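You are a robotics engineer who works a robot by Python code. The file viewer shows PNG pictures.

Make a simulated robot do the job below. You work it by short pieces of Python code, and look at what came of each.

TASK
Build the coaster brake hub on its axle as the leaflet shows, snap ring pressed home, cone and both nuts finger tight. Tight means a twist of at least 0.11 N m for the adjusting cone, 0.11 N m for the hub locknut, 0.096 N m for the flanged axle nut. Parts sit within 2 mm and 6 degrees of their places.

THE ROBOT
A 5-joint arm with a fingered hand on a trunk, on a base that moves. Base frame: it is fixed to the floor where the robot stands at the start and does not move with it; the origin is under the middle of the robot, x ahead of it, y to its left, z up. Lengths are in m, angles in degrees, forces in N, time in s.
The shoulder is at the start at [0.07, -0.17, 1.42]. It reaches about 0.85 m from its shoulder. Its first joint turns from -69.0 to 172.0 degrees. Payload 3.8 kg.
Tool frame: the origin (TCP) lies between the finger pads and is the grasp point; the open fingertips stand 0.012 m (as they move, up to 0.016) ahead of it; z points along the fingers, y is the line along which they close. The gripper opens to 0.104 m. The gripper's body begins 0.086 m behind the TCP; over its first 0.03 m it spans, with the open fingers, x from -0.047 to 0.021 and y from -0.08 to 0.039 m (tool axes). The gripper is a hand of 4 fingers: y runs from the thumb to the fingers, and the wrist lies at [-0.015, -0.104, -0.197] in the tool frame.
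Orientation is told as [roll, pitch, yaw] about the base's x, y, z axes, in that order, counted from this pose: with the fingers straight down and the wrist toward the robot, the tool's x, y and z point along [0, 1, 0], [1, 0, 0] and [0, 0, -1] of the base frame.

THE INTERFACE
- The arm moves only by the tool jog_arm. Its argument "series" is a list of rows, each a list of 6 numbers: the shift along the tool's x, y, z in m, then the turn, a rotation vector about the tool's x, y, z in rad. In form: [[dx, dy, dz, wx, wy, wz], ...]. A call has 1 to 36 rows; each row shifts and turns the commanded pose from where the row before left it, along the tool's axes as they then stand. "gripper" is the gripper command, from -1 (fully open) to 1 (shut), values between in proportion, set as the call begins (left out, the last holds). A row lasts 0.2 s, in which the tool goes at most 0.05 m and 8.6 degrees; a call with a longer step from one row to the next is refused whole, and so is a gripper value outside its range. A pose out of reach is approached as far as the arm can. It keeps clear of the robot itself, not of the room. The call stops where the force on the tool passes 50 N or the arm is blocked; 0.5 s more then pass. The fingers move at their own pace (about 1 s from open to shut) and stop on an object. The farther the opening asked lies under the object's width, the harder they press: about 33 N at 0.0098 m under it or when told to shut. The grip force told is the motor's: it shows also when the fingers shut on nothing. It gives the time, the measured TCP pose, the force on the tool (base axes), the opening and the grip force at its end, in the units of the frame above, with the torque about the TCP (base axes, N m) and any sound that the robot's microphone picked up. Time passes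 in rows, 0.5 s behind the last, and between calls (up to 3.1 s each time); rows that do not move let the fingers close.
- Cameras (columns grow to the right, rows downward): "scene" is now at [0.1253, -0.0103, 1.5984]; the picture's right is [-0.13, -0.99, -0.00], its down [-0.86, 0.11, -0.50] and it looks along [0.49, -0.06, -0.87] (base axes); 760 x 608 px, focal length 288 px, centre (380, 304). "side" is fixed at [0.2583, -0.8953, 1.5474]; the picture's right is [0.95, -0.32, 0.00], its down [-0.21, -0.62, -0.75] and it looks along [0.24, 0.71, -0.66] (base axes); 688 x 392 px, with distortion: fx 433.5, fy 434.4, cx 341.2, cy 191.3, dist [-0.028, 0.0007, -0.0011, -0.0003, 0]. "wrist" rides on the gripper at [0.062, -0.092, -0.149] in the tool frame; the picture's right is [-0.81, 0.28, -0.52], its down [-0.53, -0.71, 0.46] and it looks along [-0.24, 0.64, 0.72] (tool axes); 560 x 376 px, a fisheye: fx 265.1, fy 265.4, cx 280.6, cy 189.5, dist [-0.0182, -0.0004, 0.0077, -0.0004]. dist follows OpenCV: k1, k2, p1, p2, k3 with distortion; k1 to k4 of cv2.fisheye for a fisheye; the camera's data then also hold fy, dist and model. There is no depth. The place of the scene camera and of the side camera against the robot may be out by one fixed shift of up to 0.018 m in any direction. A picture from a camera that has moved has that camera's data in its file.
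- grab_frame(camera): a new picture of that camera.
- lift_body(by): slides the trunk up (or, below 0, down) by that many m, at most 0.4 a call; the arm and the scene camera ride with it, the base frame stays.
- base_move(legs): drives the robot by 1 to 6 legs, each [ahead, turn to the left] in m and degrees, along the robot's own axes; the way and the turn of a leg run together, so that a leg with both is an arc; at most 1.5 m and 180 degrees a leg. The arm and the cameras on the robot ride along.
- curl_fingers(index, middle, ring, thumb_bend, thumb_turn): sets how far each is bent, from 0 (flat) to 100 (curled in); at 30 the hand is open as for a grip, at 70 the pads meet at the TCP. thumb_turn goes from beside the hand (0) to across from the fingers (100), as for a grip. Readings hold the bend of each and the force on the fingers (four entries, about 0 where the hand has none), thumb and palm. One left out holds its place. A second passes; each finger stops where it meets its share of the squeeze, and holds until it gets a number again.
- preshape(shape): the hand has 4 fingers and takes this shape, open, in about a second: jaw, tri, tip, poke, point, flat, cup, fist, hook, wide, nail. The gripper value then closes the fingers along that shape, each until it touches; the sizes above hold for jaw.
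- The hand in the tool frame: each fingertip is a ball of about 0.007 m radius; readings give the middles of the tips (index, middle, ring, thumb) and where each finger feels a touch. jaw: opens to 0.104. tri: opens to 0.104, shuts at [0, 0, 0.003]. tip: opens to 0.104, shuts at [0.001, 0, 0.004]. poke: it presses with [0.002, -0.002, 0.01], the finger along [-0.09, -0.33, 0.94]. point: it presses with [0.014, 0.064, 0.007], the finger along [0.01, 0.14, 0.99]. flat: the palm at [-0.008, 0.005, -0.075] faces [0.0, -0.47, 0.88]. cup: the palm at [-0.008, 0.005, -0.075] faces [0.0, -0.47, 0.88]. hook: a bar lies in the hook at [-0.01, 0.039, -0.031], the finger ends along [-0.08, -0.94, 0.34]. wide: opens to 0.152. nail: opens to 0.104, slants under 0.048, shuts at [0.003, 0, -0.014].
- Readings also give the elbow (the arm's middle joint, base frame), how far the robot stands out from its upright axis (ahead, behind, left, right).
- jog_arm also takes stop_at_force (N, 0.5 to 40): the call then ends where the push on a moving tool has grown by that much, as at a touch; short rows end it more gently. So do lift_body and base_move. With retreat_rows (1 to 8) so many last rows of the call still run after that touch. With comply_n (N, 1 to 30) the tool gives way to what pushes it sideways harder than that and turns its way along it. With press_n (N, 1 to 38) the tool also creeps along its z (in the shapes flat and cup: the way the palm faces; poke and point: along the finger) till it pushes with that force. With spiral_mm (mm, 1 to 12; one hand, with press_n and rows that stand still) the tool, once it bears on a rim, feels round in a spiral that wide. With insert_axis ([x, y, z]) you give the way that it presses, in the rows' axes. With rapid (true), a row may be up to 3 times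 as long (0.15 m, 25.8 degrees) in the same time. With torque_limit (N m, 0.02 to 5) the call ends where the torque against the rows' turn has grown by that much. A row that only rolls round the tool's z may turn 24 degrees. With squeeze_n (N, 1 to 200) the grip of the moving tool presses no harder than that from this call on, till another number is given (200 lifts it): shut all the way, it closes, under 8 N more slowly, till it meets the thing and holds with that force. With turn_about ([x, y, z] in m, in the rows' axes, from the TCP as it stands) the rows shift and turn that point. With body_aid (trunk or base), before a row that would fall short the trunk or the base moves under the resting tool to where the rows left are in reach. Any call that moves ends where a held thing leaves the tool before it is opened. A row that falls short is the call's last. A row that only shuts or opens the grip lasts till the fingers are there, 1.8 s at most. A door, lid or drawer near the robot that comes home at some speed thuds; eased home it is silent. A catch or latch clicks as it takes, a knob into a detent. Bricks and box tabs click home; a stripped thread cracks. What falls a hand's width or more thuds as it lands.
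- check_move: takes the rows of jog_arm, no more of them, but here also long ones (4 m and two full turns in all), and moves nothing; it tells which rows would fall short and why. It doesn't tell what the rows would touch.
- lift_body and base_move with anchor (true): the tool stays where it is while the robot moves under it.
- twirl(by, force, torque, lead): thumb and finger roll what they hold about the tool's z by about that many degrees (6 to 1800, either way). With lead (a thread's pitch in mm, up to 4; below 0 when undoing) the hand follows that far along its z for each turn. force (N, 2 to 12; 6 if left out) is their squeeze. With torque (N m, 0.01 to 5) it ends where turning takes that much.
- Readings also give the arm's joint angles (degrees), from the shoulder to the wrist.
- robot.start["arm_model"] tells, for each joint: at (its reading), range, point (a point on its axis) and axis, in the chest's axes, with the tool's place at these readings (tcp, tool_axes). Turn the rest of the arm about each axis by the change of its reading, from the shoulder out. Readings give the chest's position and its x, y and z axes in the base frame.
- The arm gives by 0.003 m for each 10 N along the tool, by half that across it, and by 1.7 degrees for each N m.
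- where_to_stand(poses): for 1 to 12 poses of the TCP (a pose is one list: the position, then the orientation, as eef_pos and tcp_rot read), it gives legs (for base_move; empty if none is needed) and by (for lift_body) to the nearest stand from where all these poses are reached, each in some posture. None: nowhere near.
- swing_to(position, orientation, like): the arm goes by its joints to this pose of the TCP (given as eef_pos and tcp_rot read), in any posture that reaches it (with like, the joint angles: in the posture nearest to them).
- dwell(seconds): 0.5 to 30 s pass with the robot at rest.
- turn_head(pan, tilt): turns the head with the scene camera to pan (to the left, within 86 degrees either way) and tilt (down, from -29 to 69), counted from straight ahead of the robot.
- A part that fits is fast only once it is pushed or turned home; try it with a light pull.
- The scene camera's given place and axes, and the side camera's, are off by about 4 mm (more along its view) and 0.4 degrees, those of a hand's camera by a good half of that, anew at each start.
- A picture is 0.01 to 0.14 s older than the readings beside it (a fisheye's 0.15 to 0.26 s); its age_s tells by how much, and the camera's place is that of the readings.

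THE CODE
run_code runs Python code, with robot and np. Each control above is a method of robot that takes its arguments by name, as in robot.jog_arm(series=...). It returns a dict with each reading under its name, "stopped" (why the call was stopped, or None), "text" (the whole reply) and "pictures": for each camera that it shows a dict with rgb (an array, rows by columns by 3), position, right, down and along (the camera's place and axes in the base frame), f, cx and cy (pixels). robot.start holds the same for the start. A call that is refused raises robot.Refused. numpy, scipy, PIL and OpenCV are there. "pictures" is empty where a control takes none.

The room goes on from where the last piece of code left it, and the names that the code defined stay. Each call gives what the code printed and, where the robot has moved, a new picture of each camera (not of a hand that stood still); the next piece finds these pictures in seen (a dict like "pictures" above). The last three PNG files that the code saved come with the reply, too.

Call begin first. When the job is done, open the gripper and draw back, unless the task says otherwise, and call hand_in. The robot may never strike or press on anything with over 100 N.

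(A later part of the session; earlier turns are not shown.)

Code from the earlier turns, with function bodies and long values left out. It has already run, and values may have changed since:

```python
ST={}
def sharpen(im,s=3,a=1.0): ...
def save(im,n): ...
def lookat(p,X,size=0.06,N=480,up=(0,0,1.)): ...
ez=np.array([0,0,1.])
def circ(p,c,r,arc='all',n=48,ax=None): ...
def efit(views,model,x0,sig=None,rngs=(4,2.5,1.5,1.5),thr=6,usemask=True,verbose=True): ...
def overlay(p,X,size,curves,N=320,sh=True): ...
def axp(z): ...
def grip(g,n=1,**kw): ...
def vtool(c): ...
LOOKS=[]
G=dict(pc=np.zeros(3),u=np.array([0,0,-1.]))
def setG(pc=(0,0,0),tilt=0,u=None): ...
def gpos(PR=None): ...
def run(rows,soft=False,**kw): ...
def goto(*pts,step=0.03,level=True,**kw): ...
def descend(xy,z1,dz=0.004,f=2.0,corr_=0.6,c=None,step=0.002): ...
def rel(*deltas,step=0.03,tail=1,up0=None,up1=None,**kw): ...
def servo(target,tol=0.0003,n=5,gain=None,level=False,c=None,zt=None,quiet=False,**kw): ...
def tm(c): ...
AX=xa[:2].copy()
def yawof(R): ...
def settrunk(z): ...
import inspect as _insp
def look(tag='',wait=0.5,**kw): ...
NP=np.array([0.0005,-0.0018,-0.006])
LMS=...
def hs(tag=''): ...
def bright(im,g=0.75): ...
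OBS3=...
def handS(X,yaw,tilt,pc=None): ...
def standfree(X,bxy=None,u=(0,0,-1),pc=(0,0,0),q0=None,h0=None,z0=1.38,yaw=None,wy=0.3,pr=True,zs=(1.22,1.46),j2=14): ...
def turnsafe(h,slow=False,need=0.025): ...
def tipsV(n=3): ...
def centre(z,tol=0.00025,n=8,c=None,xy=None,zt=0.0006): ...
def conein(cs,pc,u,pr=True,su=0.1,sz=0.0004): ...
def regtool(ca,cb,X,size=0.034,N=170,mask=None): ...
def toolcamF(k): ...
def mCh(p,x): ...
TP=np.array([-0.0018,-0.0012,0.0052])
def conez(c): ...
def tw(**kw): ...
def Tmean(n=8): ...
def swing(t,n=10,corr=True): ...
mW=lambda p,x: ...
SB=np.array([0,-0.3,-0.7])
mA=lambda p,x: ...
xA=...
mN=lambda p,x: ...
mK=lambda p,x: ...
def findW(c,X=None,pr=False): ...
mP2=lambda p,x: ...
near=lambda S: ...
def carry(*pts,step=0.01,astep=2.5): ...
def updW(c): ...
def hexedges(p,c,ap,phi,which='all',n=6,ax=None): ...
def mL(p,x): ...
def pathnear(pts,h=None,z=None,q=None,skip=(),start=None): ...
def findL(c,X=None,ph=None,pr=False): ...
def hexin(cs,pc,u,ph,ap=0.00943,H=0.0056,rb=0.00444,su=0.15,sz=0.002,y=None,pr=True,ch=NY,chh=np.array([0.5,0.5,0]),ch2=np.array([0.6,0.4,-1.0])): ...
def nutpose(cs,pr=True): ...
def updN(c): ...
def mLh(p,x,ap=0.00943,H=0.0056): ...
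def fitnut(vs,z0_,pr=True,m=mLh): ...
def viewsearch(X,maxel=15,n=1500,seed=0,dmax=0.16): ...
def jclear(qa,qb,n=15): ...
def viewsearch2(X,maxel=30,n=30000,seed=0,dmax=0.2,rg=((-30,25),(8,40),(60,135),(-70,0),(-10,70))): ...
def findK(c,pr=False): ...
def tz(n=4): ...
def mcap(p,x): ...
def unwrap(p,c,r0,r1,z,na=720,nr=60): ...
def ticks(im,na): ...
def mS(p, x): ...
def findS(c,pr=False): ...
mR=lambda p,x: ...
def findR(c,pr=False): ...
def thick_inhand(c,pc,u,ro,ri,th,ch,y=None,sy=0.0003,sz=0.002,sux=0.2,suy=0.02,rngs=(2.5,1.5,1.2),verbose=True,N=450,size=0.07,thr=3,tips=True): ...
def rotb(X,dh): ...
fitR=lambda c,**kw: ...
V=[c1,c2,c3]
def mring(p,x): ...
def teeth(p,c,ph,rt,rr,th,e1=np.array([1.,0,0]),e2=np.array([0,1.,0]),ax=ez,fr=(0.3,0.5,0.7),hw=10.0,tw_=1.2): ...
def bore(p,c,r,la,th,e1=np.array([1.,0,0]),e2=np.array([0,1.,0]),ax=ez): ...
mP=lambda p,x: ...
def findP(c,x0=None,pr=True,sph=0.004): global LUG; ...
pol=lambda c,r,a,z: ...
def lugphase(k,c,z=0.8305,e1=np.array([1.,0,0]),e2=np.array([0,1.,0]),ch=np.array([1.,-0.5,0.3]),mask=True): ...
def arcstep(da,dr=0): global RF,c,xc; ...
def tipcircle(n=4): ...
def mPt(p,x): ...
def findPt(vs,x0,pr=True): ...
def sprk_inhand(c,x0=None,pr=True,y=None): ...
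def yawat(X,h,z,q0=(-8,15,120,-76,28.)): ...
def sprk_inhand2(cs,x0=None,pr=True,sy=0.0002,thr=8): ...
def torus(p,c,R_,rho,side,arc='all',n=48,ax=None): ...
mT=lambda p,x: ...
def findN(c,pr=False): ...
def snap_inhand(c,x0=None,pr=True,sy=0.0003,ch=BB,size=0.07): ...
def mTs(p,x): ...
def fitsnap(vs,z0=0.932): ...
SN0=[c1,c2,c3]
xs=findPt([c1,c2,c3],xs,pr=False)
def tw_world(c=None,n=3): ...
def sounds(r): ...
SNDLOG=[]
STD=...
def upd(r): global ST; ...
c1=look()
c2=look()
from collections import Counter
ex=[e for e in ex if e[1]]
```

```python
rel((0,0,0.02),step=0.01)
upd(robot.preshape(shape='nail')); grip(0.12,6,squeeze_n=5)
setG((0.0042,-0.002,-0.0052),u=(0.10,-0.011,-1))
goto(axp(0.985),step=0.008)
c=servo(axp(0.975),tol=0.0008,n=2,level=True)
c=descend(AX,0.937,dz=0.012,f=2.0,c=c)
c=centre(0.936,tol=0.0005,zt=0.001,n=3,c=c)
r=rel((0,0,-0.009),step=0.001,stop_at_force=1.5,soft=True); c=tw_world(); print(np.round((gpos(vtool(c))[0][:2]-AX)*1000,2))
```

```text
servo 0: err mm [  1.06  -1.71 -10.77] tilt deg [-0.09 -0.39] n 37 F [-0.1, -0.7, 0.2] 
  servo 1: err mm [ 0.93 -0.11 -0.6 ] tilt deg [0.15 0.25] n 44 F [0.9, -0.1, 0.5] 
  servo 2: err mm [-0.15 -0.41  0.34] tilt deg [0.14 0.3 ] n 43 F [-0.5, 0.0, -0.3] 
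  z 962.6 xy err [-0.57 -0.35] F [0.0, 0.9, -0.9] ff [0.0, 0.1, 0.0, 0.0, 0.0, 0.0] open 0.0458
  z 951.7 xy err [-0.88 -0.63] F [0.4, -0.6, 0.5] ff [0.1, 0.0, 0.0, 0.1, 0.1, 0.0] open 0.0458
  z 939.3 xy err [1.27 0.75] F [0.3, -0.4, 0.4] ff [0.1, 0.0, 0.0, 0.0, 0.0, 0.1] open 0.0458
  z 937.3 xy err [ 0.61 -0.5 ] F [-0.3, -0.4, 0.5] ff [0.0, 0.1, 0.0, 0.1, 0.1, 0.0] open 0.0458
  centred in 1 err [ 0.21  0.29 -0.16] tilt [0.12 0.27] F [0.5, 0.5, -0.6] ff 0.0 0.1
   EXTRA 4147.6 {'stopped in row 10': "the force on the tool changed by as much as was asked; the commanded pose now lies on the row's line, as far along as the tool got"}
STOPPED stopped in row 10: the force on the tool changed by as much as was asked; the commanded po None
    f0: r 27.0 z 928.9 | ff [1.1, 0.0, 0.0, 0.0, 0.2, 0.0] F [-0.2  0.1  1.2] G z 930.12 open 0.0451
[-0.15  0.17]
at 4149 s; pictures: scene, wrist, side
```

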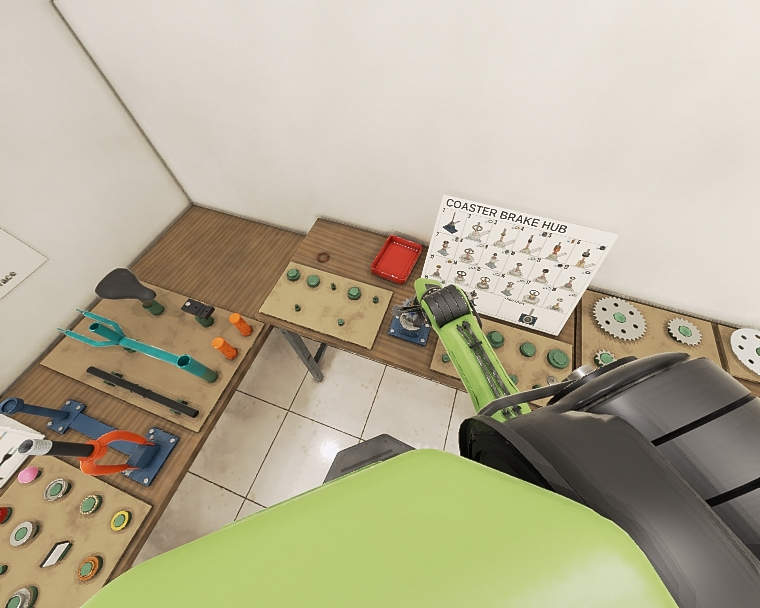

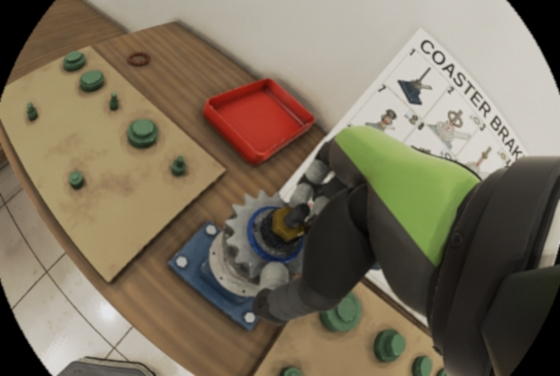

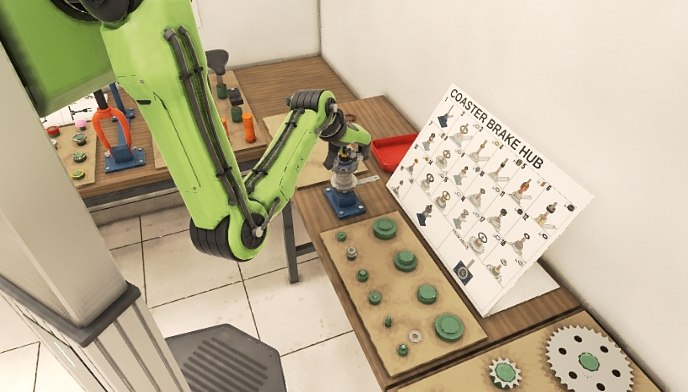

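```python
run([[0]*6]*6,press_n=3); c=tw_world()
run([[0]*6]*10,gripper=0.85,squeeze_n=6,press_n=3,soft=True); c=tw_world(); fitsnap([c]); print(ST['bend'])
PULL=[c]
for i in range(7):
    r=rel((0,0,0.0006),step=0.0006,soft=True); c=tw_world(n=2); fitsnap([c]); PULL.append(c)
    if r['stopped'] or ST['mean force'][2]<-3.0: break
save(np.hstack([sharpen(bright(lookat(k,axp(0.933),0.07,520),0.6),3) for k in (PULL[0],PULL[len(PULL)//2],PULL[-1])]),'a.png')
```

```text
f0: r 27.2 z 929.2 | f3: r 27.3 z 928.7 | ff [2.4, 0.1, 0.1, 0.0, 1.1, 0.1] F [0.1 0.1 3. ] G z 929.56 open 0.046
    f0: r 20.3 z 930.8 | f3: r 20.2 z 931.7 | ff [8.0, 0.0, 0.0, 0.1, 7.1, 0.1] F [ 0.5 -0.4  2.6] G z 929.7 open 0.0332
  snap ring off [-0.04 -0.15] mid z 932.03 tilt [-1.7 -0.2] dr -0.02
[70.0, 100.0, 100.0, 47.0, 100.0]
    f0: r 19.5 z 931.1 | f3: r 20.3 z 931.6 | ff [7.9, 0.0, 0.1, 0.0, 6.5, 0.0] F [ 1.  -1.5  1. ] G z 929.82 open 0.0332
  snap ring off [0.05 0.01] mid z 931.73 tilt [-1.7 -0.5] dr 0.01
    f0: r 19.8 z 931.2 | f3: r 20.2 z 931.8 | ff [7.2, 0.0, 0.0, 0.1, 6.7, 0.0] F [ 0.2 -0.4  0.6] G z 929.98 open 0.0332
  snap ring off [0.02 0.05] mid z 932.02 tilt [-1.8 -0.1] dr -0.04
    f0: r 20.2 z 931.2 | f3: r 19.9 z 932.2 | ff [5.6, 0.0, 0.0, 0.0, 5.9, 0.0] F [-0.1  0.1 -1.5] G z 930.24 open 0.0328
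  snap ring off [0.08 0.  ] mid z 932.25 tilt [-1.5 -0.6] dr -0.04
    f0: r 20.5 z 931.9 | f3: r 20.3 z 932.6 | ff [5.6, 0.1, 0.0, 0.0, 5.9, 0.0] F [-0.  -1.2 -2. ] G z 930.65 open 0.0327
  snap ring off [0.07 0.1 ] mid z 932.53 tilt [-1.4 -0.5] dr -0.03
    f0: r 20.3 z 932.2 | f3: r 20.2 z 932.5 | ff [5.6, 0.0, 0.1, 0.0, 6.0, 0.0] F [ 0.2 -1.3 -2. ] G z 930.7 open 0.0327
  snap ring off [-0.    0.09] mid z 932.71 tilt [-1.1 -0. ] dr -0.03
    f0: r 20.4 z 931.7 | f3: r 19.7 z 933.4 | ff [5.4, 0.0, 0.1, 0.0, 5.5, 0.0] F [-0.2 -0.1 -3.4] G z 931.35 open 0.0325
  snap ring off [0.11 0.06] mid z 933.4 tilt [-0.9 -0.8] dr -0.07
at 4165 s; pictures: scene, wrist, side, a.png
```

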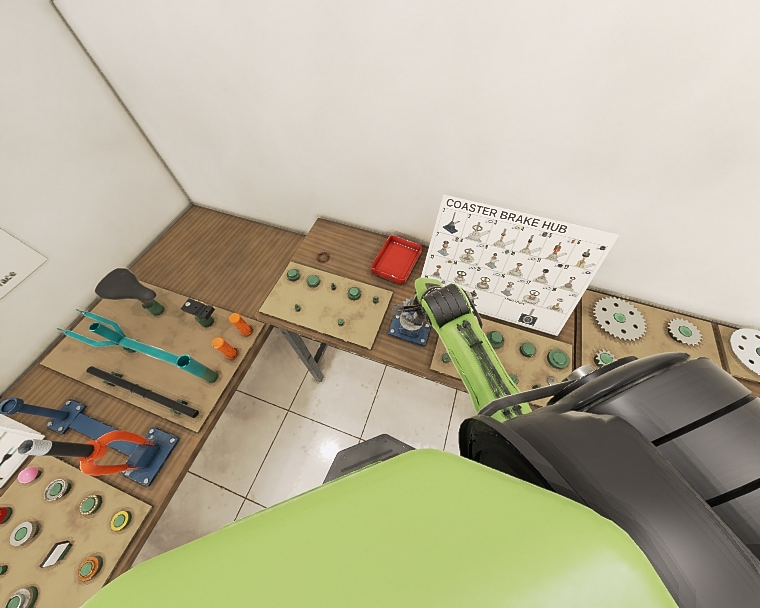

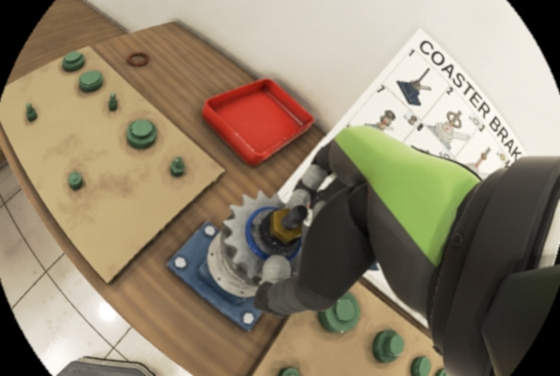

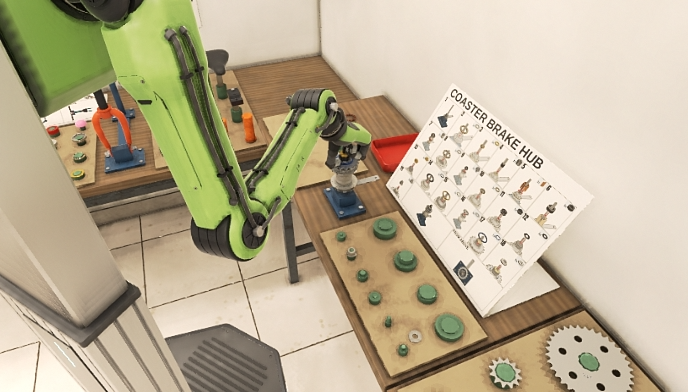

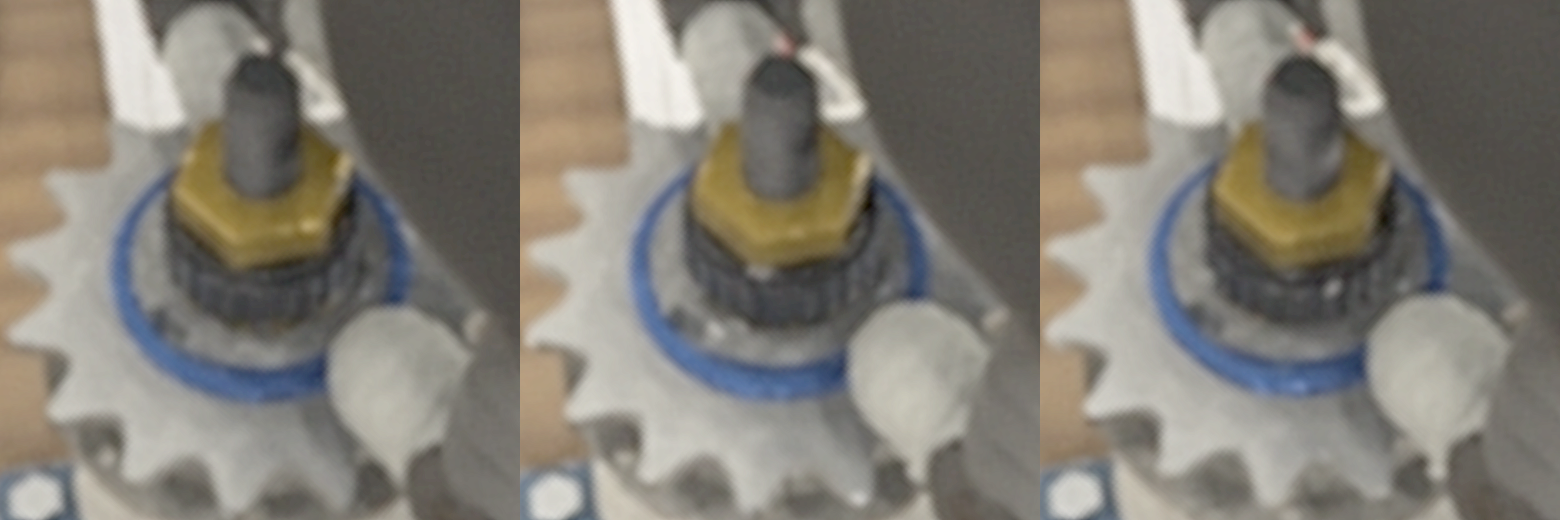

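```python
for i in range(6):
    r=rel((0,0,-0.0007),step=0.0007,soft=True); c=tw_world(n=2); fitsnap([c]); PULL.append(c)
    if r['stopped'] or ST['mean force'][2]>1.5: break
def sprk_z(k):
    m=lambda p,x:[(teeth(p,np.r_[AX+[-0.0001,-0.0003],x[0]],x[1]*1000,0.0354,0.0282,0),None)]
    return efit([tm(k)],m,[0.930,xs[3]],sig=[.002,.003],rngs=(2,1.5,1.2),thr=5,verbose=False)
for k in PULL: print(np.round(sprk_z(k)*1000,2),k['raw']['st']['mean force'][2],round(fitnut([k],0.952,pr=False)[2]*1000,2))
A=lookat(PULL[1],axp(0.933),0.08,700).astype(float).mean(2); B=lookat(PULL[7],axp(0.933),0.08,700).astype(float).mean(2)
save(np.hstack([np.dstack([A,B,B])*1.5,np.dstack([128+4*(A-B)]*3)]),'a.png')
```

```text
f0: r 20.1 z 931.0 | f3: r 20.5 z 933.3 | ff [7.2, 0.1, 0.0, 0.0, 5.8, 0.0] F [ 0.9 -0.  -1. ] G z 931.06 open 0.0325
  snap ring off [0.09 0.03] mid z 932.73 tilt [-1.7 -0.1] dr -0.04
    f0: r 20.1 z 931.5 | f3: r 19.8 z 932.8 | ff [7.2, 0.0, 0.1, 0.0, 5.7, 0.0] F [ 1.  -0.1 -1. ] G z 930.99 open 0.0325
  snap ring off [ 0.11 -0.1 ] mid z 932.59 tilt [-1.3 -0.4] dr -0.05
    f0: r 20.5 z 930.5 | f3: r 20.8 z 932.0 | ff [8.0, 0.0, 0.0, 0.0, 6.3, 0.0] F [1.4 0.1 1.1] G z 930.38 open 0.0329
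  snap ring off [ 0.01 -0.19] mid z 931.92 tilt [-1.5 -0.2] dr 0.0
    f0: r 20.6 z 930.3 | f3: r 20.1 z 932.1 | ff [7.7, 0.0, 0.1, 0.0, 6.5, 0.1] F [ 1.  -0.5  0.6] G z 930.51 open 0.0329
  snap ring off [ 0.08 -0.07] mid z 931.91 tilt [-1.2 -0.4] dr 0.04
    f0: r 20.2 z 931.9 | f3: r 20.8 z 932.6 | ff [8.8, 0.0, 0.0, 0.0, 5.8, 0.0] F [2.2 0.4 2.3] G z 930.28 open 0.0331
  snap ring off [ 0.03 -0.31] mid z 931.79 tilt [-1.5 -0.5] dr 0.05
[929.58 -13.57] 2.7 952.29
[929.57 -13.79] 1.05 952.04
[929.64 -13.96] 0.39 952.36
[929.77 -14.27] -2.03 952.08
[929.81 -14.29] -2.01 952.59
[930.09 -13.91] -1.61 952.65
[930.54 -14.29] -3.28 952.24
[930.11 -13.27] -0.7 952.66
[930.19 -13.12] -1.16 952.55
[929.8  -13.02] 1.21 952.34
[929.68 -13.07] 0.54 952.4
[930.06 -12.54] 2.38 952.37
at 4172 s; pictures: scene, wrist, side, a.png
```

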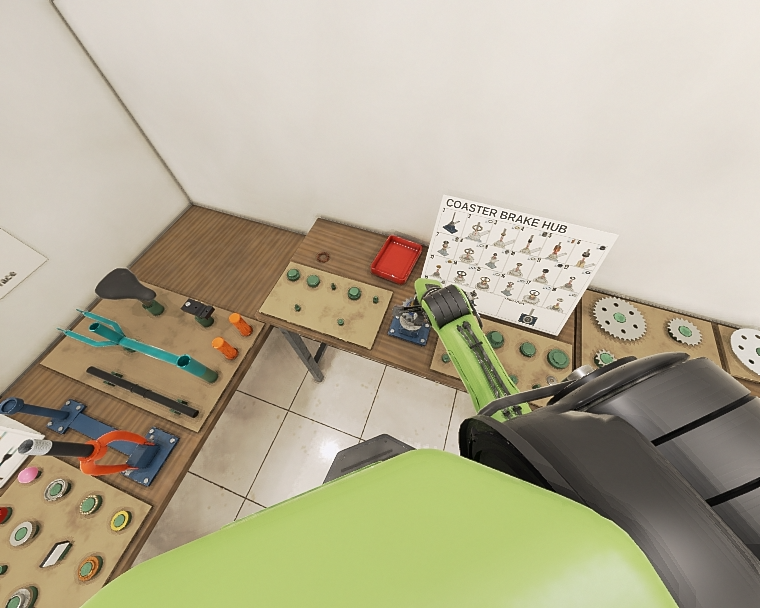

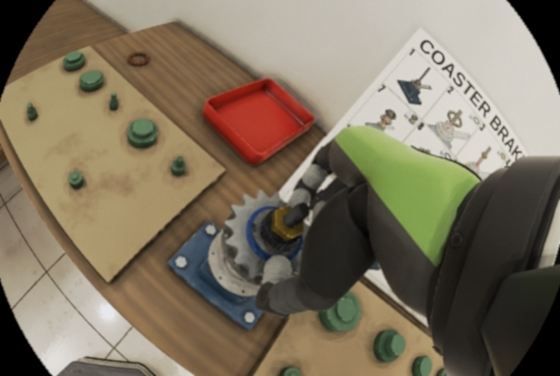

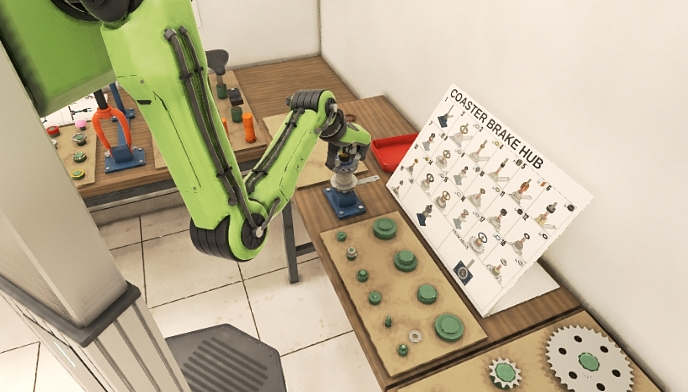

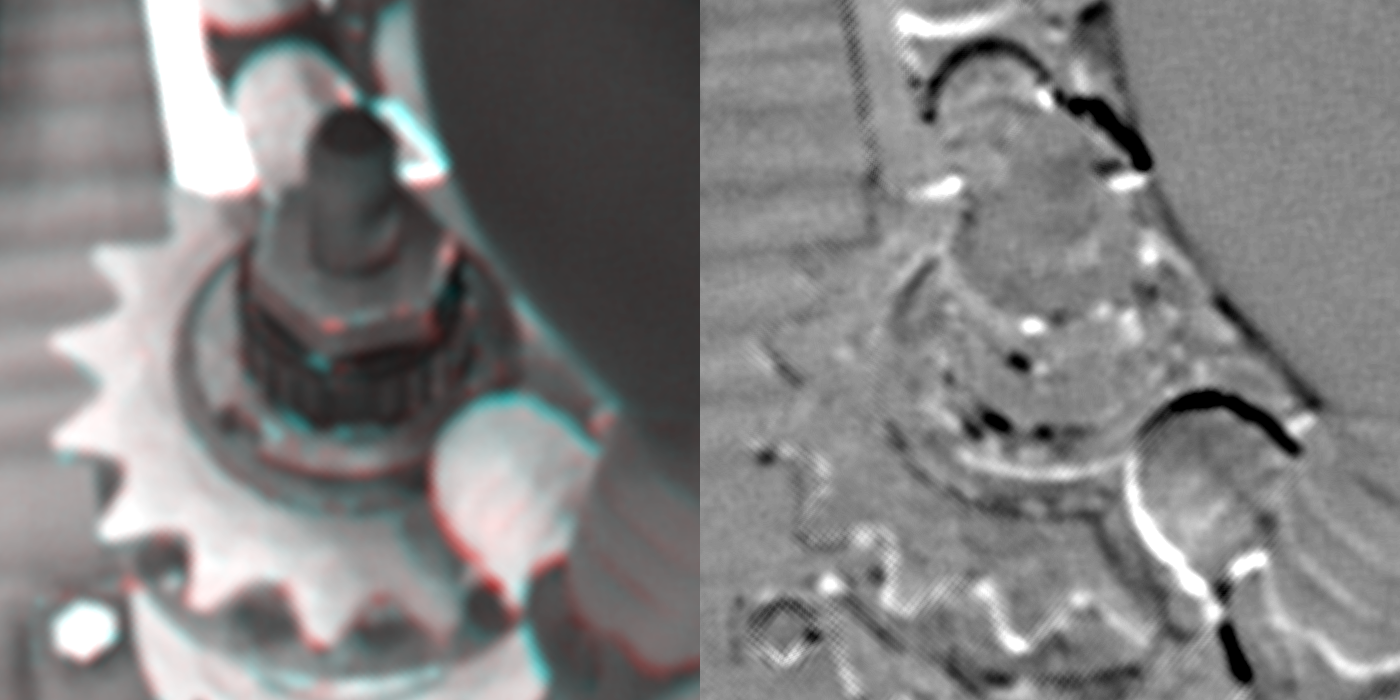

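```python
grip(0.1,6); hs(); print(ST['finger forces'],ST['ft_force'])
rel((0,0,0.008),step=0.002,stop_at_force=3); c1=look(); print(ST['finger forces'])
rel((0,0,0.05),step=0.008,stop_at_force=3); c2=look()
fitsnap([c1,c2]); print(sprk_z(c1)*1000,sprk_z(c2)*1000); fitnut([c1,c2],0.952)
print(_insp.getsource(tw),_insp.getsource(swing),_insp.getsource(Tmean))
```

```text
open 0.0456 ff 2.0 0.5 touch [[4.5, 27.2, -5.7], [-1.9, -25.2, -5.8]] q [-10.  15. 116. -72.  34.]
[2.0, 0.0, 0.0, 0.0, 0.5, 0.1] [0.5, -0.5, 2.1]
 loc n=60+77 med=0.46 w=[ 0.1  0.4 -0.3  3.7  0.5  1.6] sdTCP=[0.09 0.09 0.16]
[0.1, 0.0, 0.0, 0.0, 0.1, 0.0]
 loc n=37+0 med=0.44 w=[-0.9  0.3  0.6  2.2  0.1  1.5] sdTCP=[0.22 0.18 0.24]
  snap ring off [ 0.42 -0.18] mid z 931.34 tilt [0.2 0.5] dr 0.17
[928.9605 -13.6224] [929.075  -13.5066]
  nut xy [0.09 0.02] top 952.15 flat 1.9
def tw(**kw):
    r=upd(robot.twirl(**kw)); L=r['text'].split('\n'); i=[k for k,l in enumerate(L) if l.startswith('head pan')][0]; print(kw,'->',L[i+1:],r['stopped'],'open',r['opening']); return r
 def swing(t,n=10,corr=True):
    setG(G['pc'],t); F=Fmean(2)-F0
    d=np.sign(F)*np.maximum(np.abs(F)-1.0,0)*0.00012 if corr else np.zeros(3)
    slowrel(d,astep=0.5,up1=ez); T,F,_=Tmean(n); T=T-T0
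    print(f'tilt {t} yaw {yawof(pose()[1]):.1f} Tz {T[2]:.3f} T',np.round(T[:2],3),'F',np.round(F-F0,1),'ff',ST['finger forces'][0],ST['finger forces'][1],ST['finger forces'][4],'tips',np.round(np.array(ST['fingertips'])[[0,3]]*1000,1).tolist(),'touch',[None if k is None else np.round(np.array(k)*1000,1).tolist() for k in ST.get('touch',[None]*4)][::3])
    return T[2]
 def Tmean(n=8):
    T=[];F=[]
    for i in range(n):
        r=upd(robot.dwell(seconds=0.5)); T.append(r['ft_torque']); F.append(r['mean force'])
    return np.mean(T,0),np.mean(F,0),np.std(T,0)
at 4180 s; pictures: scene, wrist, side
```

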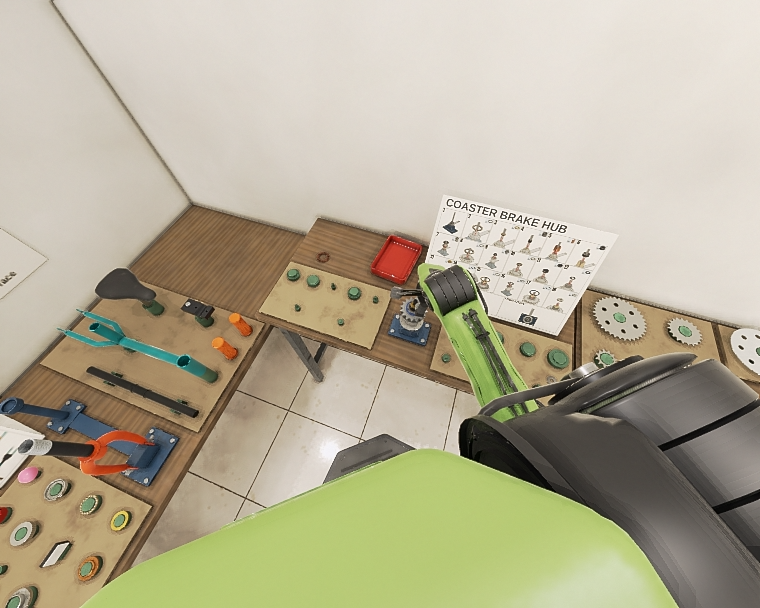

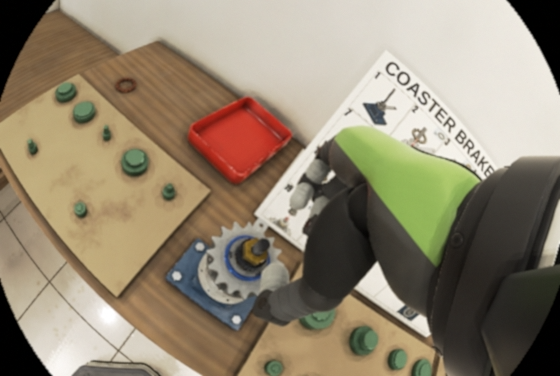

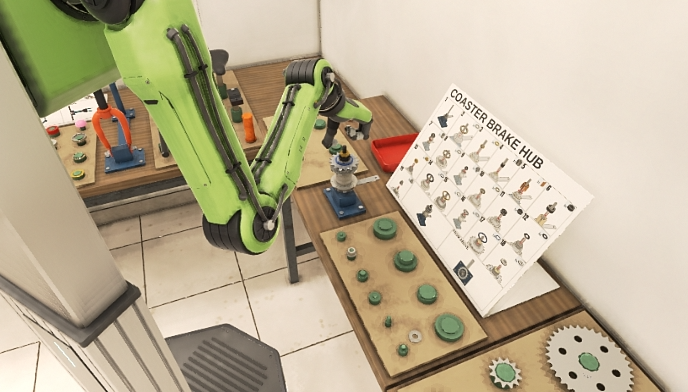

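```python
last=None
for i,k in enumerate(LOOKS):
    st=k['raw'].get('st') if 'raw' in k else None
    if st and st.get('shape')=='tip' and st['time']<3400:
        Pv,Rv=vtool(k); p=Pv+Rv@np.array(TP)
        if np.linalg.norm(p[:2]-AX)<0.005 and 0.944<p[2]<0.956 and st['time']>3000:
            print(i,st['time'],np.round((p-axp(0))*1000,1),'yaw',round(yawof(Rv),1),'tilt',round(np.degrees(np.arcsin((Rv.T@ez)[0])),1),st['opening'],st['finger forces'])
print([ (i,round(np.degrees(fitnut([LOOKS[i]],0.952,pr=False)[3]*100)%60,1)) for i in range(len(LOOKS)-6,len(LOOKS))])
fitnut(V,0.952); fitnut(SN0,0.952); fitnut(PULL,0.952)
```

```text
1162 3001.1 [  0.5   0.1 950.8] yaw 0.2 tilt -0.1 0.0215 [0.0, 0.0, 0.0, 0.1, 0.1, 0.0]
1163 3033.8 [  0.1   0.  950.2] yaw 0.2 tilt -0.1 0.025 [0.1, 0.0, 0.1, 0.1, 0.0, 0.0]
1164 3034.8 [  0.1  -0.1 950.2] yaw 0.2 tilt -0.1 0.0251 [0.0, 0.1, 0.0, 0.0, 0.0, 0.0]
1165 3035.8 [  0.3  -0.2 949.1] yaw 0.2 tilt -0.1 0.0251 [0.0, 0.0, 0.0, 0.0, 0.1, 0.0]
1166 3036.8 [ -0.6  -0.5 950. ] yaw 0.3 tilt 0.0 0.0251 [0.1, 0.0, 0.0, 0.0, 0.0, 0.0]
1167 3037.9 [ -0.6   0.  949.5] yaw 0.3 tilt 0.1 0.0251 [0.1, 0.0, 0.1, 0.2, 0.0, 0.1]
1168 3056.4 [ -0.3   0.  949.1] yaw 0.3 tilt 0.1 0.0275 [0.0, 0.0, 0.0, 0.0, 0.0, 0.0]
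1169 3071.8 [ -0.3   0.1 949.1] yaw 0.3 tilt 0.1 0.0259 [0.0, 0.0, 0.0, 0.0, 0.1, 0.1]
1170 3089.2 [ -0.3   0.2 949. ] yaw 0.3 tilt 0.1 0.0226 [0.1, 0.0, 0.0, 0.0, 0.1, 0.1]
1171 3091.1 [ -0.3   0.1 949.1] yaw 0.3 tilt 0.1 0.0267 [0.0, 0.0, 0.0, 0.0, 0.1, 0.0]
1172 3092.1 [ -0.3   0.1 949. ] yaw 0.3 tilt 0.1 0.0267 [0.0, 0.0, 0.1, 0.0, 0.0, 0.0]
1173 3093.1 [  0.8  -0.1 950.4] yaw 0.3 tilt -0.1 0.027 [0.0, 0.1, 0.0, 0.1, 0.0, 0.0]
1174 3094.1 [ -0.1  -0.2 950.3] yaw 0.2 tilt -0.1 0.027 [0.0, 0.1, 0.0, 0.0, 0.1, 0.1]
1175 3095.1 [ -0.1   0.6 948.8] yaw 0.3 tilt 0.1 0.027 [0.1, 0.1, 0.0, 0.1, 0.0, 0.0]
1176 3096.1 [ -0.2   0.6 948.7] yaw 0.3 tilt 0.1 0.027 [0.0, 0.1, 0.0, 0.1, 0.0, 0.0]
1177 3097.1 [ -0.1  -0.7 949.7] yaw 0.3 tilt -0.0 0.027 [0.0, 0.0, 0.0, 0.0, 0.0, 0.0]
1178 3122.0 [  0.1  -0.3 949.8] yaw -2.0 tilt 1.8 0.0141 [16.5, 0.0, 0.1, 0.1, 14.7, 0.0]
1179 3129.9 [  0.4  -0.2 949.8] yaw -4.3 tilt 3.2 0.0138 [15.4, 0.0, 0.1, 0.0, 15.5, 0.0]
1180 3137.6 [  0.4  -0.6 949.9] yaw -6.5 tilt 4.6 0.0139 [15.9, 0.0, 0.0, 0.0, 15.4, 0.0]
1181 3146.0 [  0.5  -0.7 949.9] yaw -8.7 tilt 6.3 0.0132 [16.2, 0.0, 0.0, 0.0, 15.9, 0.0]
1182 3153.7 [  0.5  -1.  950.1] yaw -10.6 tilt 7.6 0.013 [16.5, 0.0, 0.0, 0.0, 16.0, 0.1]
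1183 3167.4 [  0.4  -1.2 949.7] yaw -12.0 tilt 8.7 0.032 [0.0, 0.1, 0.1, 0.0, 0.0, 0.0]
[(1546, np.float64(5.0)), (1547, np.float64(6.4)), (1548, np.float64(4.8)), (1549, np.float64(3.2)), (1550, np.float64(3.0)), (1551, np.float64(57.9))]
  nut xy [ 0.41 -0.2 ] top 952.35 flat 4.9
  nut xy [ 0.1  -0.09] top 952.2 flat 5.3
  nut xy [ 0.24 -0.11] top 952.12 flat 4.5
at 4180 s; pictures: none, as the robot has not moved
```

```python
OBS3['pegN']=[(0.5841,-0.4683,0.0192,0.8,0.8223),(0.5841,-0.4683,0.016,0.8,0.8246)]
print(np.round(xA*1000,2))
setG(NP,u=(np.sin(np.radians(2.5)),-0.008,-1))
XA=np.r_[xA[:2],0.8102]
for yw in (-30,-22,-18,-14,-10,-5): print(yw,near(handS(XA,yw,2.5)))
for yw in (-22,-16,-10): q,h,z=standfree(XA,pc=G['pc'],u=G['u'],yaw=yw)
print({k:v for k,v in OBS3.items() if k.startswith('peg') and v[0][1]<-0.4})
```

```text
[ 522.95 -540.66  812.71   12.3     4.87]
-30 {'pegLW': 2.3, 'pegK': -1.8}
-22 {'pegLW': 7.8, 'pegAW': 13.5, 'pegK': -4.7}
-18 {'pegLW': 10.7, 'pegAW': 12.1, 'pegK': -5.6}
-14 {'pegLW': 13.6, 'pegAW': 10.8, 'pegK': -6.1}
-10 {'pegAW': 9.4, 'pegK': -6.2}
-5 {'pegAW': 6.1, 'pegK': -6.1}
[ 0.523 -0.541  0.81 ] cost 1.8 q [ -1.  14.  87. -52.  28.] h 0.2 z 1.38 yaw -22.4 cond 3.8 {}
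[ 0.523 -0.541  0.81 ] cost 3.4 q [ -0.  13.  79. -45.  27.] h 0.7 z 1.412 yaw -21.3 cond 4.1 {}
[ 0.523 -0.541  0.81 ] cost 7.6 q [  1.  13.  70. -37.  27.] h 2.1 z 1.448 yaw -20.2 cond 4.7 {}
{'pegL': [(0.483, -0.4433, 0.0117, 0.8, 0.8215), (0.483, -0.4433, 0.0037, 0.8, 0.828)], 'pegLW': [(0.486, -0.502, 0.007, 0.8, 0.8215), (0.486, -0.502, 0.004, 0.8, 0.835)], 'pegAW': [(0.489, -0.5605, 0.009, 0.8, 0.8215), (0.489, -0.5605, 0.004, 0.8, 0.835)], 'pegN': [(0.5841, -0.4683, 0.0192, 0.8, 0.8223), (0.5841, -0.4683, 0.016, 0.8, 0.8246)], 'pegK': [(0.588, -0.548, 0.027, 0.8, 0.8246)]}
at 4180 s; pictures: none, as the robot has not moved
```

```python
OBS3['pegK']=[(0.588,-0.548,0.0262,0.8,0.8223),(0.588,-0.548,0.016,0.8,0.8246)]
for dx,dy in [(-0.008,0),(-0.012,0),(-0.012,0.003),(-0.015,0.003),(-0.015,0.006),(-0.018,0.005)]:
    print(dx,dy,[near(handS(XA+[dx,dy,0],yw,2.5)) for yw in (-22,-18)])
rel((0,0,0.02),step=0.01)
upd(robot.preshape(shape='poke')); T=tipsV(2); setG(T[0],tilt=0); print(np.round(T*1000,1),gpos())
turnsafe(1.0); settrunk(1.38); print(gpos())
pathnear([(0.52,-0.55,0.90),XA+[0,0,0.03],XA+[0,0,0.01],XA+[-0.014,0.003,0.01]])
```

```text
-0.008 0 [{'pegLW': 9.9, 'pegAW': 10.5, 'pegK': 4.2}, {'pegLW': 12.8, 'pegAW': 9.1, 'pegK': 3.2}]
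-0.012 0 [{'pegLW': 11.7, 'pegAW': 9.8, 'pegK': 8.0}, {'pegLW': 14.6, 'pegAW': 8.4, 'pegK': 7.0}]
-0.012 0.003 [{'pegLW': 9.2, 'pegAW': 10.8, 'pegK': 7.7}, {'pegLW': 12.1, 'pegAW': 11.4, 'pegK': 6.9}]
-0.015 0.003 [{'pegLW': 11.1, 'pegAW': 8.9, 'pegK': 10.6}, {'pegLW': 13.8, 'pegAW': 10.3, 'pegK': 9.8}]
-0.015 0.006 [{'pegLW': 8.8, 'pegAW': 8.2, 'pegK': 10.6}, {'pegLW': 11.5, 'pegAW': 9.5, 'pegK': 9.9}]
-0.018 0.005 [{'pegLW': 11.7, 'pegAW': 6.9, 'pegK': 13.5}, {'pegLW': 13.2, 'pegAW': 8.0, 'pegK': 12.8}]
[[  0.   -1.7   4. ]
 [-11.6  -5.2 -45.8]
 [-27.2  -8.6 -54. ]
 [  3.8  -4.6 -39.7]] (array([ 0.5262, -0.1526,  0.9959]), array([ 0.0218, -0.0407,  0.9989]))
turn clear 0.039
(array([ 0.4796, -0.498 ,  0.9729]), array([-0.0105, -0.045 ,  0.9989]))
[ 0.52 -0.55  0.9 ] q [ -2.  19. 107. -73.  34.] yaw -26 cond 3.7 err 0.0 {}
[ 0.523 -0.541  0.84 ] q [ -2.  16.  96. -60.  28.] yaw -21 cond 3.6 err 0.0 {}
[ 0.523 -0.541  0.82 ] q [ -2.  16.  92. -55.  26.] yaw -20 cond 3.7 err 0.0 {'pegLW': 12, 'pegK': 15}
[ 0.509 -0.538  0.82 ] q [ -5.  16.  94. -55.  27.] yaw -19 cond 3.7 err 0.0 {'pegLW': 12, 'pegK': 15}
at 4187 s; pictures: scene, wrist, side
```

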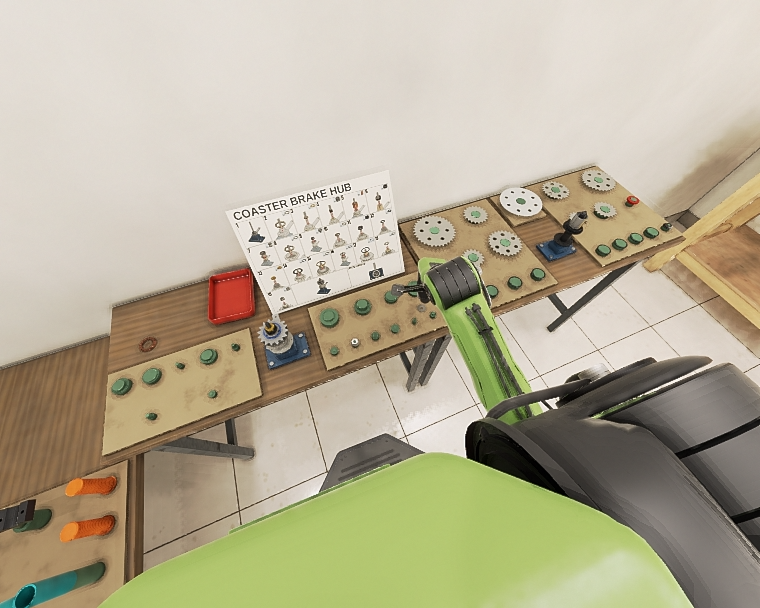

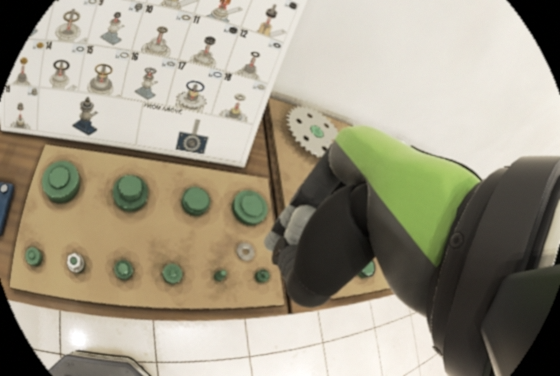

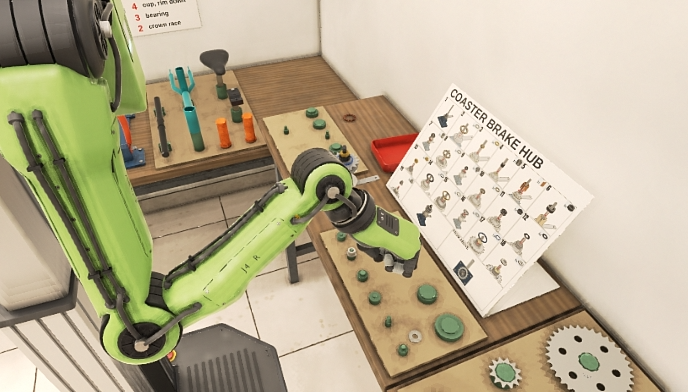

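```python
VA=[]
for X in [(0.52,-0.56,0.90),(0.52,-0.56,0.86),(0.523,-0.55,0.845)]:
    goto(X,step=0.02); VA.append(look())
mA2=lambda p,x:[(circ(p,x[:3],x[3],(95,265)),SB),(circ(p,np.r_[x[:2],x[5]],x[3],(-85,85)),SB),(circ(p,x[:3],x[4],(-85,85)),-SB)]
xA2=efit([tm(k) for k in VA],mA2,np.r_[xA,0.8102],sig=[.003,.003,.001,.0004,.0004,.001],rngs=(2.5,1.5,1.2),thr=3)
xA1=efit([tm(k) for k in VA],mA,xA,sig=[.003,.003,.001,.0004,.0004],rngs=(2.5,1.5,1.2),thr=3)
save(np.hstack([overlay(k,xA1[:3],0.05,[cv[0] for cv,ch in mA(k,xA1)],500) for k in VA]),'a.png')
def findA(c,pr=False): return efit([tm(c)],mA,xA1,sig=[.003,.003,.0001,.0001,.0001],rngs=(3,2,1.2),thr=3,verbose=pr)
```

```text
Traceback (most recent call last):
  File "code114", line 5, in look
    c=localize(p,**kw); c['raw']=p; LOOKS.append(c); return c
  File "code177", line 7, in localize
    return localize2(p,mask=mask,**kw)
  File "code126", line 26, in localize
    for (X,T,O),ch in fn(cur):
                      ~~^^^^^
  File "code126", line 3, in <lambda>
    LMS={'lfront':lambda p:[(seg((xl[0],-0.06,ZB),(xl[0]+(xl[1]-xl[0])*0.33/0.23,0.27,ZB),-ex,44),-GRAY)] if p['position'][0]>0.43 else [],
                                                                                          ^^^
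TypeError: bad operand type for unary -: 'list'
at 4189 s; pictures: scene, wrist, side
```

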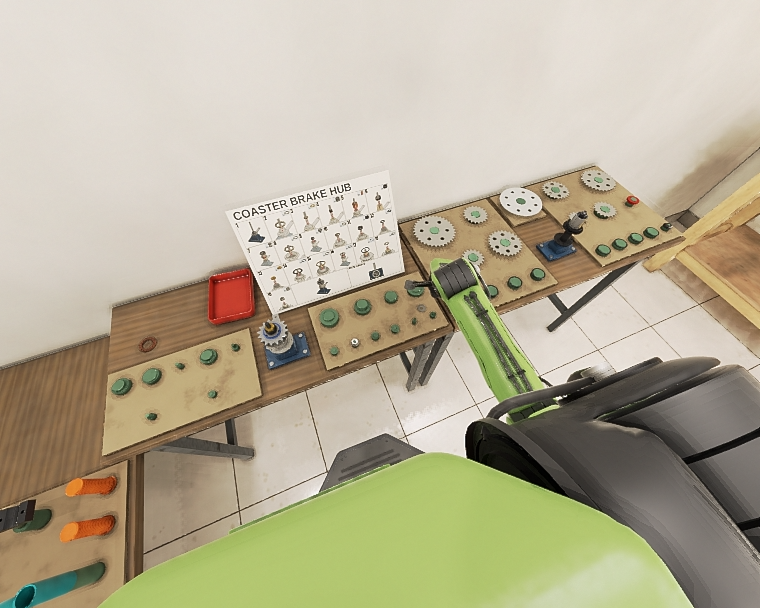

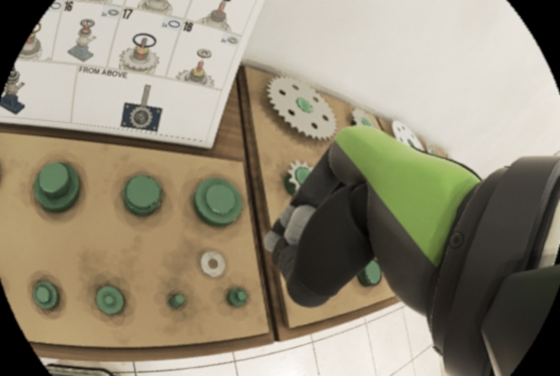

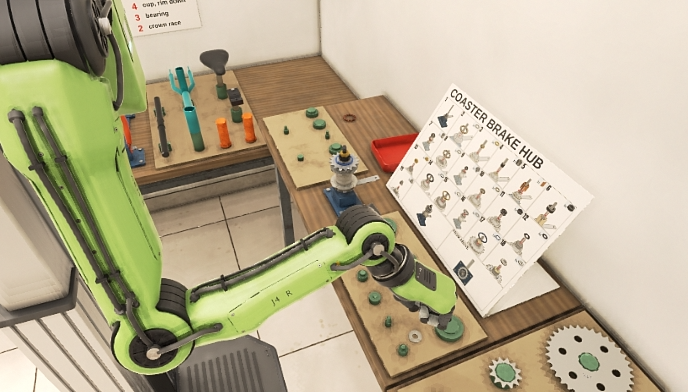

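```python
ex=np.array([1.,0,0])
import types,dis
mine=set('c c1 c2 c3 c4 V x o vs SLOT XS q h z VS YB mS xS T A s p up F00 pc cc uu im r mR xR XR RC a b d BLU fitR bx by bh X cTop F0 mring XP VP teeth bore mP LUG xP xB XPEG k cur ims best pol X0 xc RF xt CH XH Pv Rv dv XN VN sel torus mT x0 sg xT t w xs xq ex last st i e B g f yw dx dy VA XA unwrap ticks mcap findS sounds lug af'.split())
def gl(co):
    out={i.argval for i in dis.get_instructions(co) if i.opname in('LOAD_GLOBAL','LOAD_NAME')}
    for k_ in co.co_consts:
        if isinstance(k_,types.CodeType): out|=gl(k_)
    return out
fns={n:v for n,v in globals().items() if isinstance(v,types.FunctionType) and v.__code__.co_filename.startswith('code') and v.__code__.co_filename[4:].isdigit() and int(v.__code__.co_filename[4:])<404}
fns.update({'LMS.'+n:v for n,v in LMS.items()})
for n,v in fns.items():
    u_=gl(v.__code__)&mine
    if u_ and (n.startswith('LMS') or n in('look','localize','localize2','efit','edges','fitnut','mLh','hexedges','hexin','mA','mF','toolcam','thumbmask','tmk','clear','cond','ikG','grows','swing','tm','vtool','bodyspheres','findW','mW','ballfit','totool')): print(n,v.__code__.co_filename,u_)
print(findS.__code__.co_filename, len(fns))
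```

```text
swing code351 {'F0'}
LMS.lfront code126 {'ex'}
LMS.tfront code126 {'ex'}
code415 303
at 4189 s; pictures: none, as the robot has not moved
```

```python
VA=[look()]
for X in [(0.52,-0.56,0.86),(0.523,-0.55,0.845)]:
    goto(X,step=0.02); VA.append(look())
mA2=lambda p,x:[(circ(p,x[:3],x[3],(95,265)),SB),(circ(p,np.r_[x[:2],x[5]],x[3],(-85,85)),SB),(circ(p,x[:3],x[4],(-85,85)),-SB)]
xA2=efit([tm(k) for k in VA],mA2,np.r_[xA,0.8102],sig=[.003,.003,.001,.0004,.0004,.001],rngs=(2.5,1.5,1.2),thr=3)
xA1=efit([tm(k) for k in VA],mA,xA,sig=[.003,.003,.001,.0004,.0004],rngs=(2.5,1.5,1.2),thr=3)
save(np.hstack([overlay(k,xA1[:3],0.05,[cv[0] for cv,ch in mA(k,xA1)],500) for k in VA]),'a.png')
def findA(c,pr=False): return efit([tm(c)],mA,xA1,sig=[.003,.003,.0001,.0001,.0001],rngs=(3,2,1.2),thr=3,verbose=pr)
```

```text
loc n=35+0 med=0.14 w=[-0.2 -0.1  0.8  0.3 -1.  -0.5] sdTCP=[0.39 0.36 0.41]
 loc n=21+0 med=0.22 w=[-1.4  0.8  1.2  1.8 -0.4  3.4] sdTCP=[0.49 0.37 0.42]
 loc n=16+0 med=0.23 w=[-1.2  0.8  1.1  1.4 -0.4  3.6] sdTCP=[0.5  0.38 0.41]
  fit [ 522.68 -540.88  812.62   12.3     4.9   813.04] sd [0.14 0.18 0.46 0.06 0.06 0.5 ] n 198/198 med 0.13px
  fit [ 522.22 -540.33  814.24   12.15    4.9 ] sd [0.13 0.17 0.45 0.04 0.03] n 276/276 med 0.16px
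at 4193 s; pictures: scene, wrist, side, a.png
```

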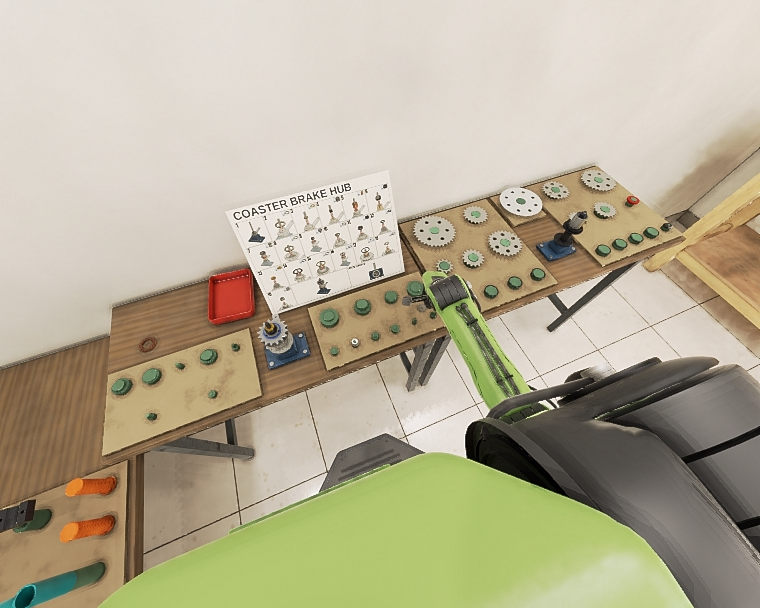

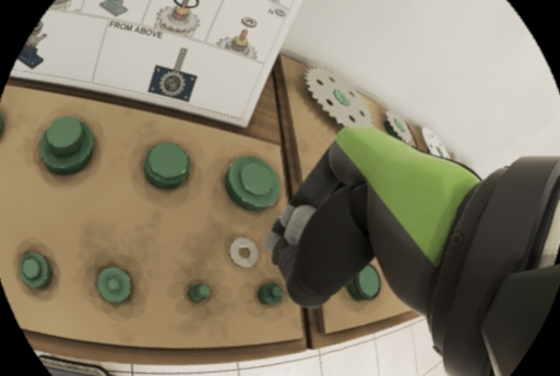

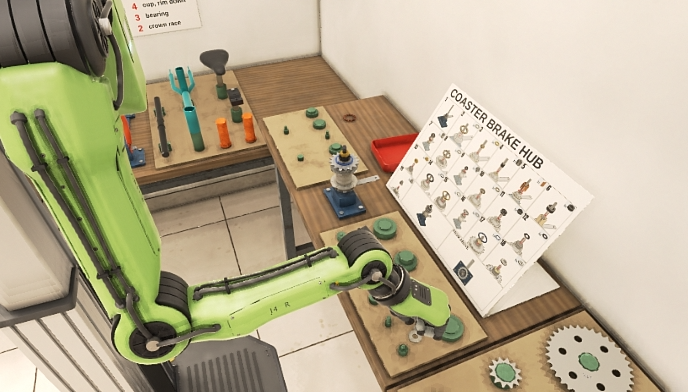

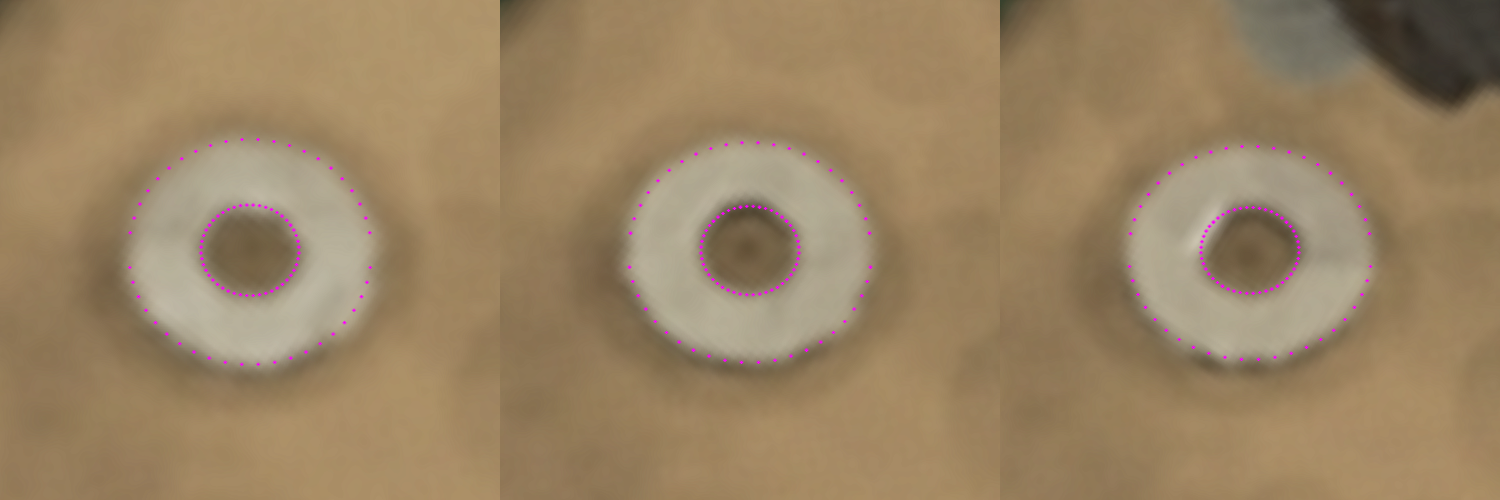

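```python
xA1=np.array([0.5227,-0.5408,0.8128,0.01225,0.0049])
goto(np.r_[xA1[:2],0.829],step=0.008)
c=servo(np.r_[xA1[:2],0.825],tol=0.001,n=2)
r=rel((0,0,-0.009),step=0.001,stop_at_force=1.5,soft=True); c=look(); hs(); print(gpos(vtool(c)),ST['ft_force'])
r=rel((-0.013,0.002,0),step=0.0015,press_n=1.5,soft=True); hs(); print(ST['ft_force'],ST['finger forces'])
rel((0,0,0.004),step=0.002); rel((0,0,0.035),step=0.008); c=look()
xA1[:2]+=[-0.0125,0.002]; x=findA(c,True); xA1[:2]=x[:2]
save(overlay(c,xA1[:3],0.08,[cv[0] for cv,ch in mA(c,xA1)],500),'a.png')
```

```text
servo 0: err mm [-0.59 -3.17 -3.96] tilt deg [ 0.11 -0.28] n 8 F [0.1, 0.1, 0.4] 
  servo 1: err mm [-0.96  0.39 -1.44] tilt deg [ 0.1  -0.03] n 6 F [-0.2, 0.7, -0.2] 
  servo 2: err mm [ 0.34 -0.13 -0.28] tilt deg [ 0.13 -0.02] n 5 F [0.6, 0.9, 1.2] 
   EXTRA 4198.8 {'stopped in row 10': "the force on the tool changed by as much as was asked; the commanded pose now lies on the row's line, as far along as the tool got"}
STOPPED stopped in row 10: the force on the tool changed by as much as was asked; the commanded po None
 loc n=3+0 med=0.46 w=[-0.4  1.2 -0.2  1.1  0.5  4.4] sdTCP=[0.75 0.47 0.49]
 open 0.0002 ff 1.3 0.1 touch [[3.9, 3.4, 10.5], None] q [ -2.  15.  91. -55.  26.]
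(array([ 0.5233, -0.5405,  0.8165]), array([ 0.0021, -0.0041,  0.9999])) [0.2, -0.5, 1.5]
 open 0.0002 ff 2.3 0.1 touch [[4.4, 2.8, 10.4], None] q [ -4.  16.  93. -55.  27.]
[1.0, 0.2, 2.5] [2.3, 0.0, 0.0, 0.0, 0.1, 0.0]
 loc n=20+0 med=0.25 w=[-0.   0.6  0.5  0.4 -0.7  2.3] sdTCP=[0.45 0.36 0.39]
  fit [ 509.7  -539.94  812.8    12.32    4.86] sd [0.06 0.07 0.1  0.04 0.04] n 90/92 med 0.12px
at 4205 s; pictures: scene, wrist, side, a.png
```

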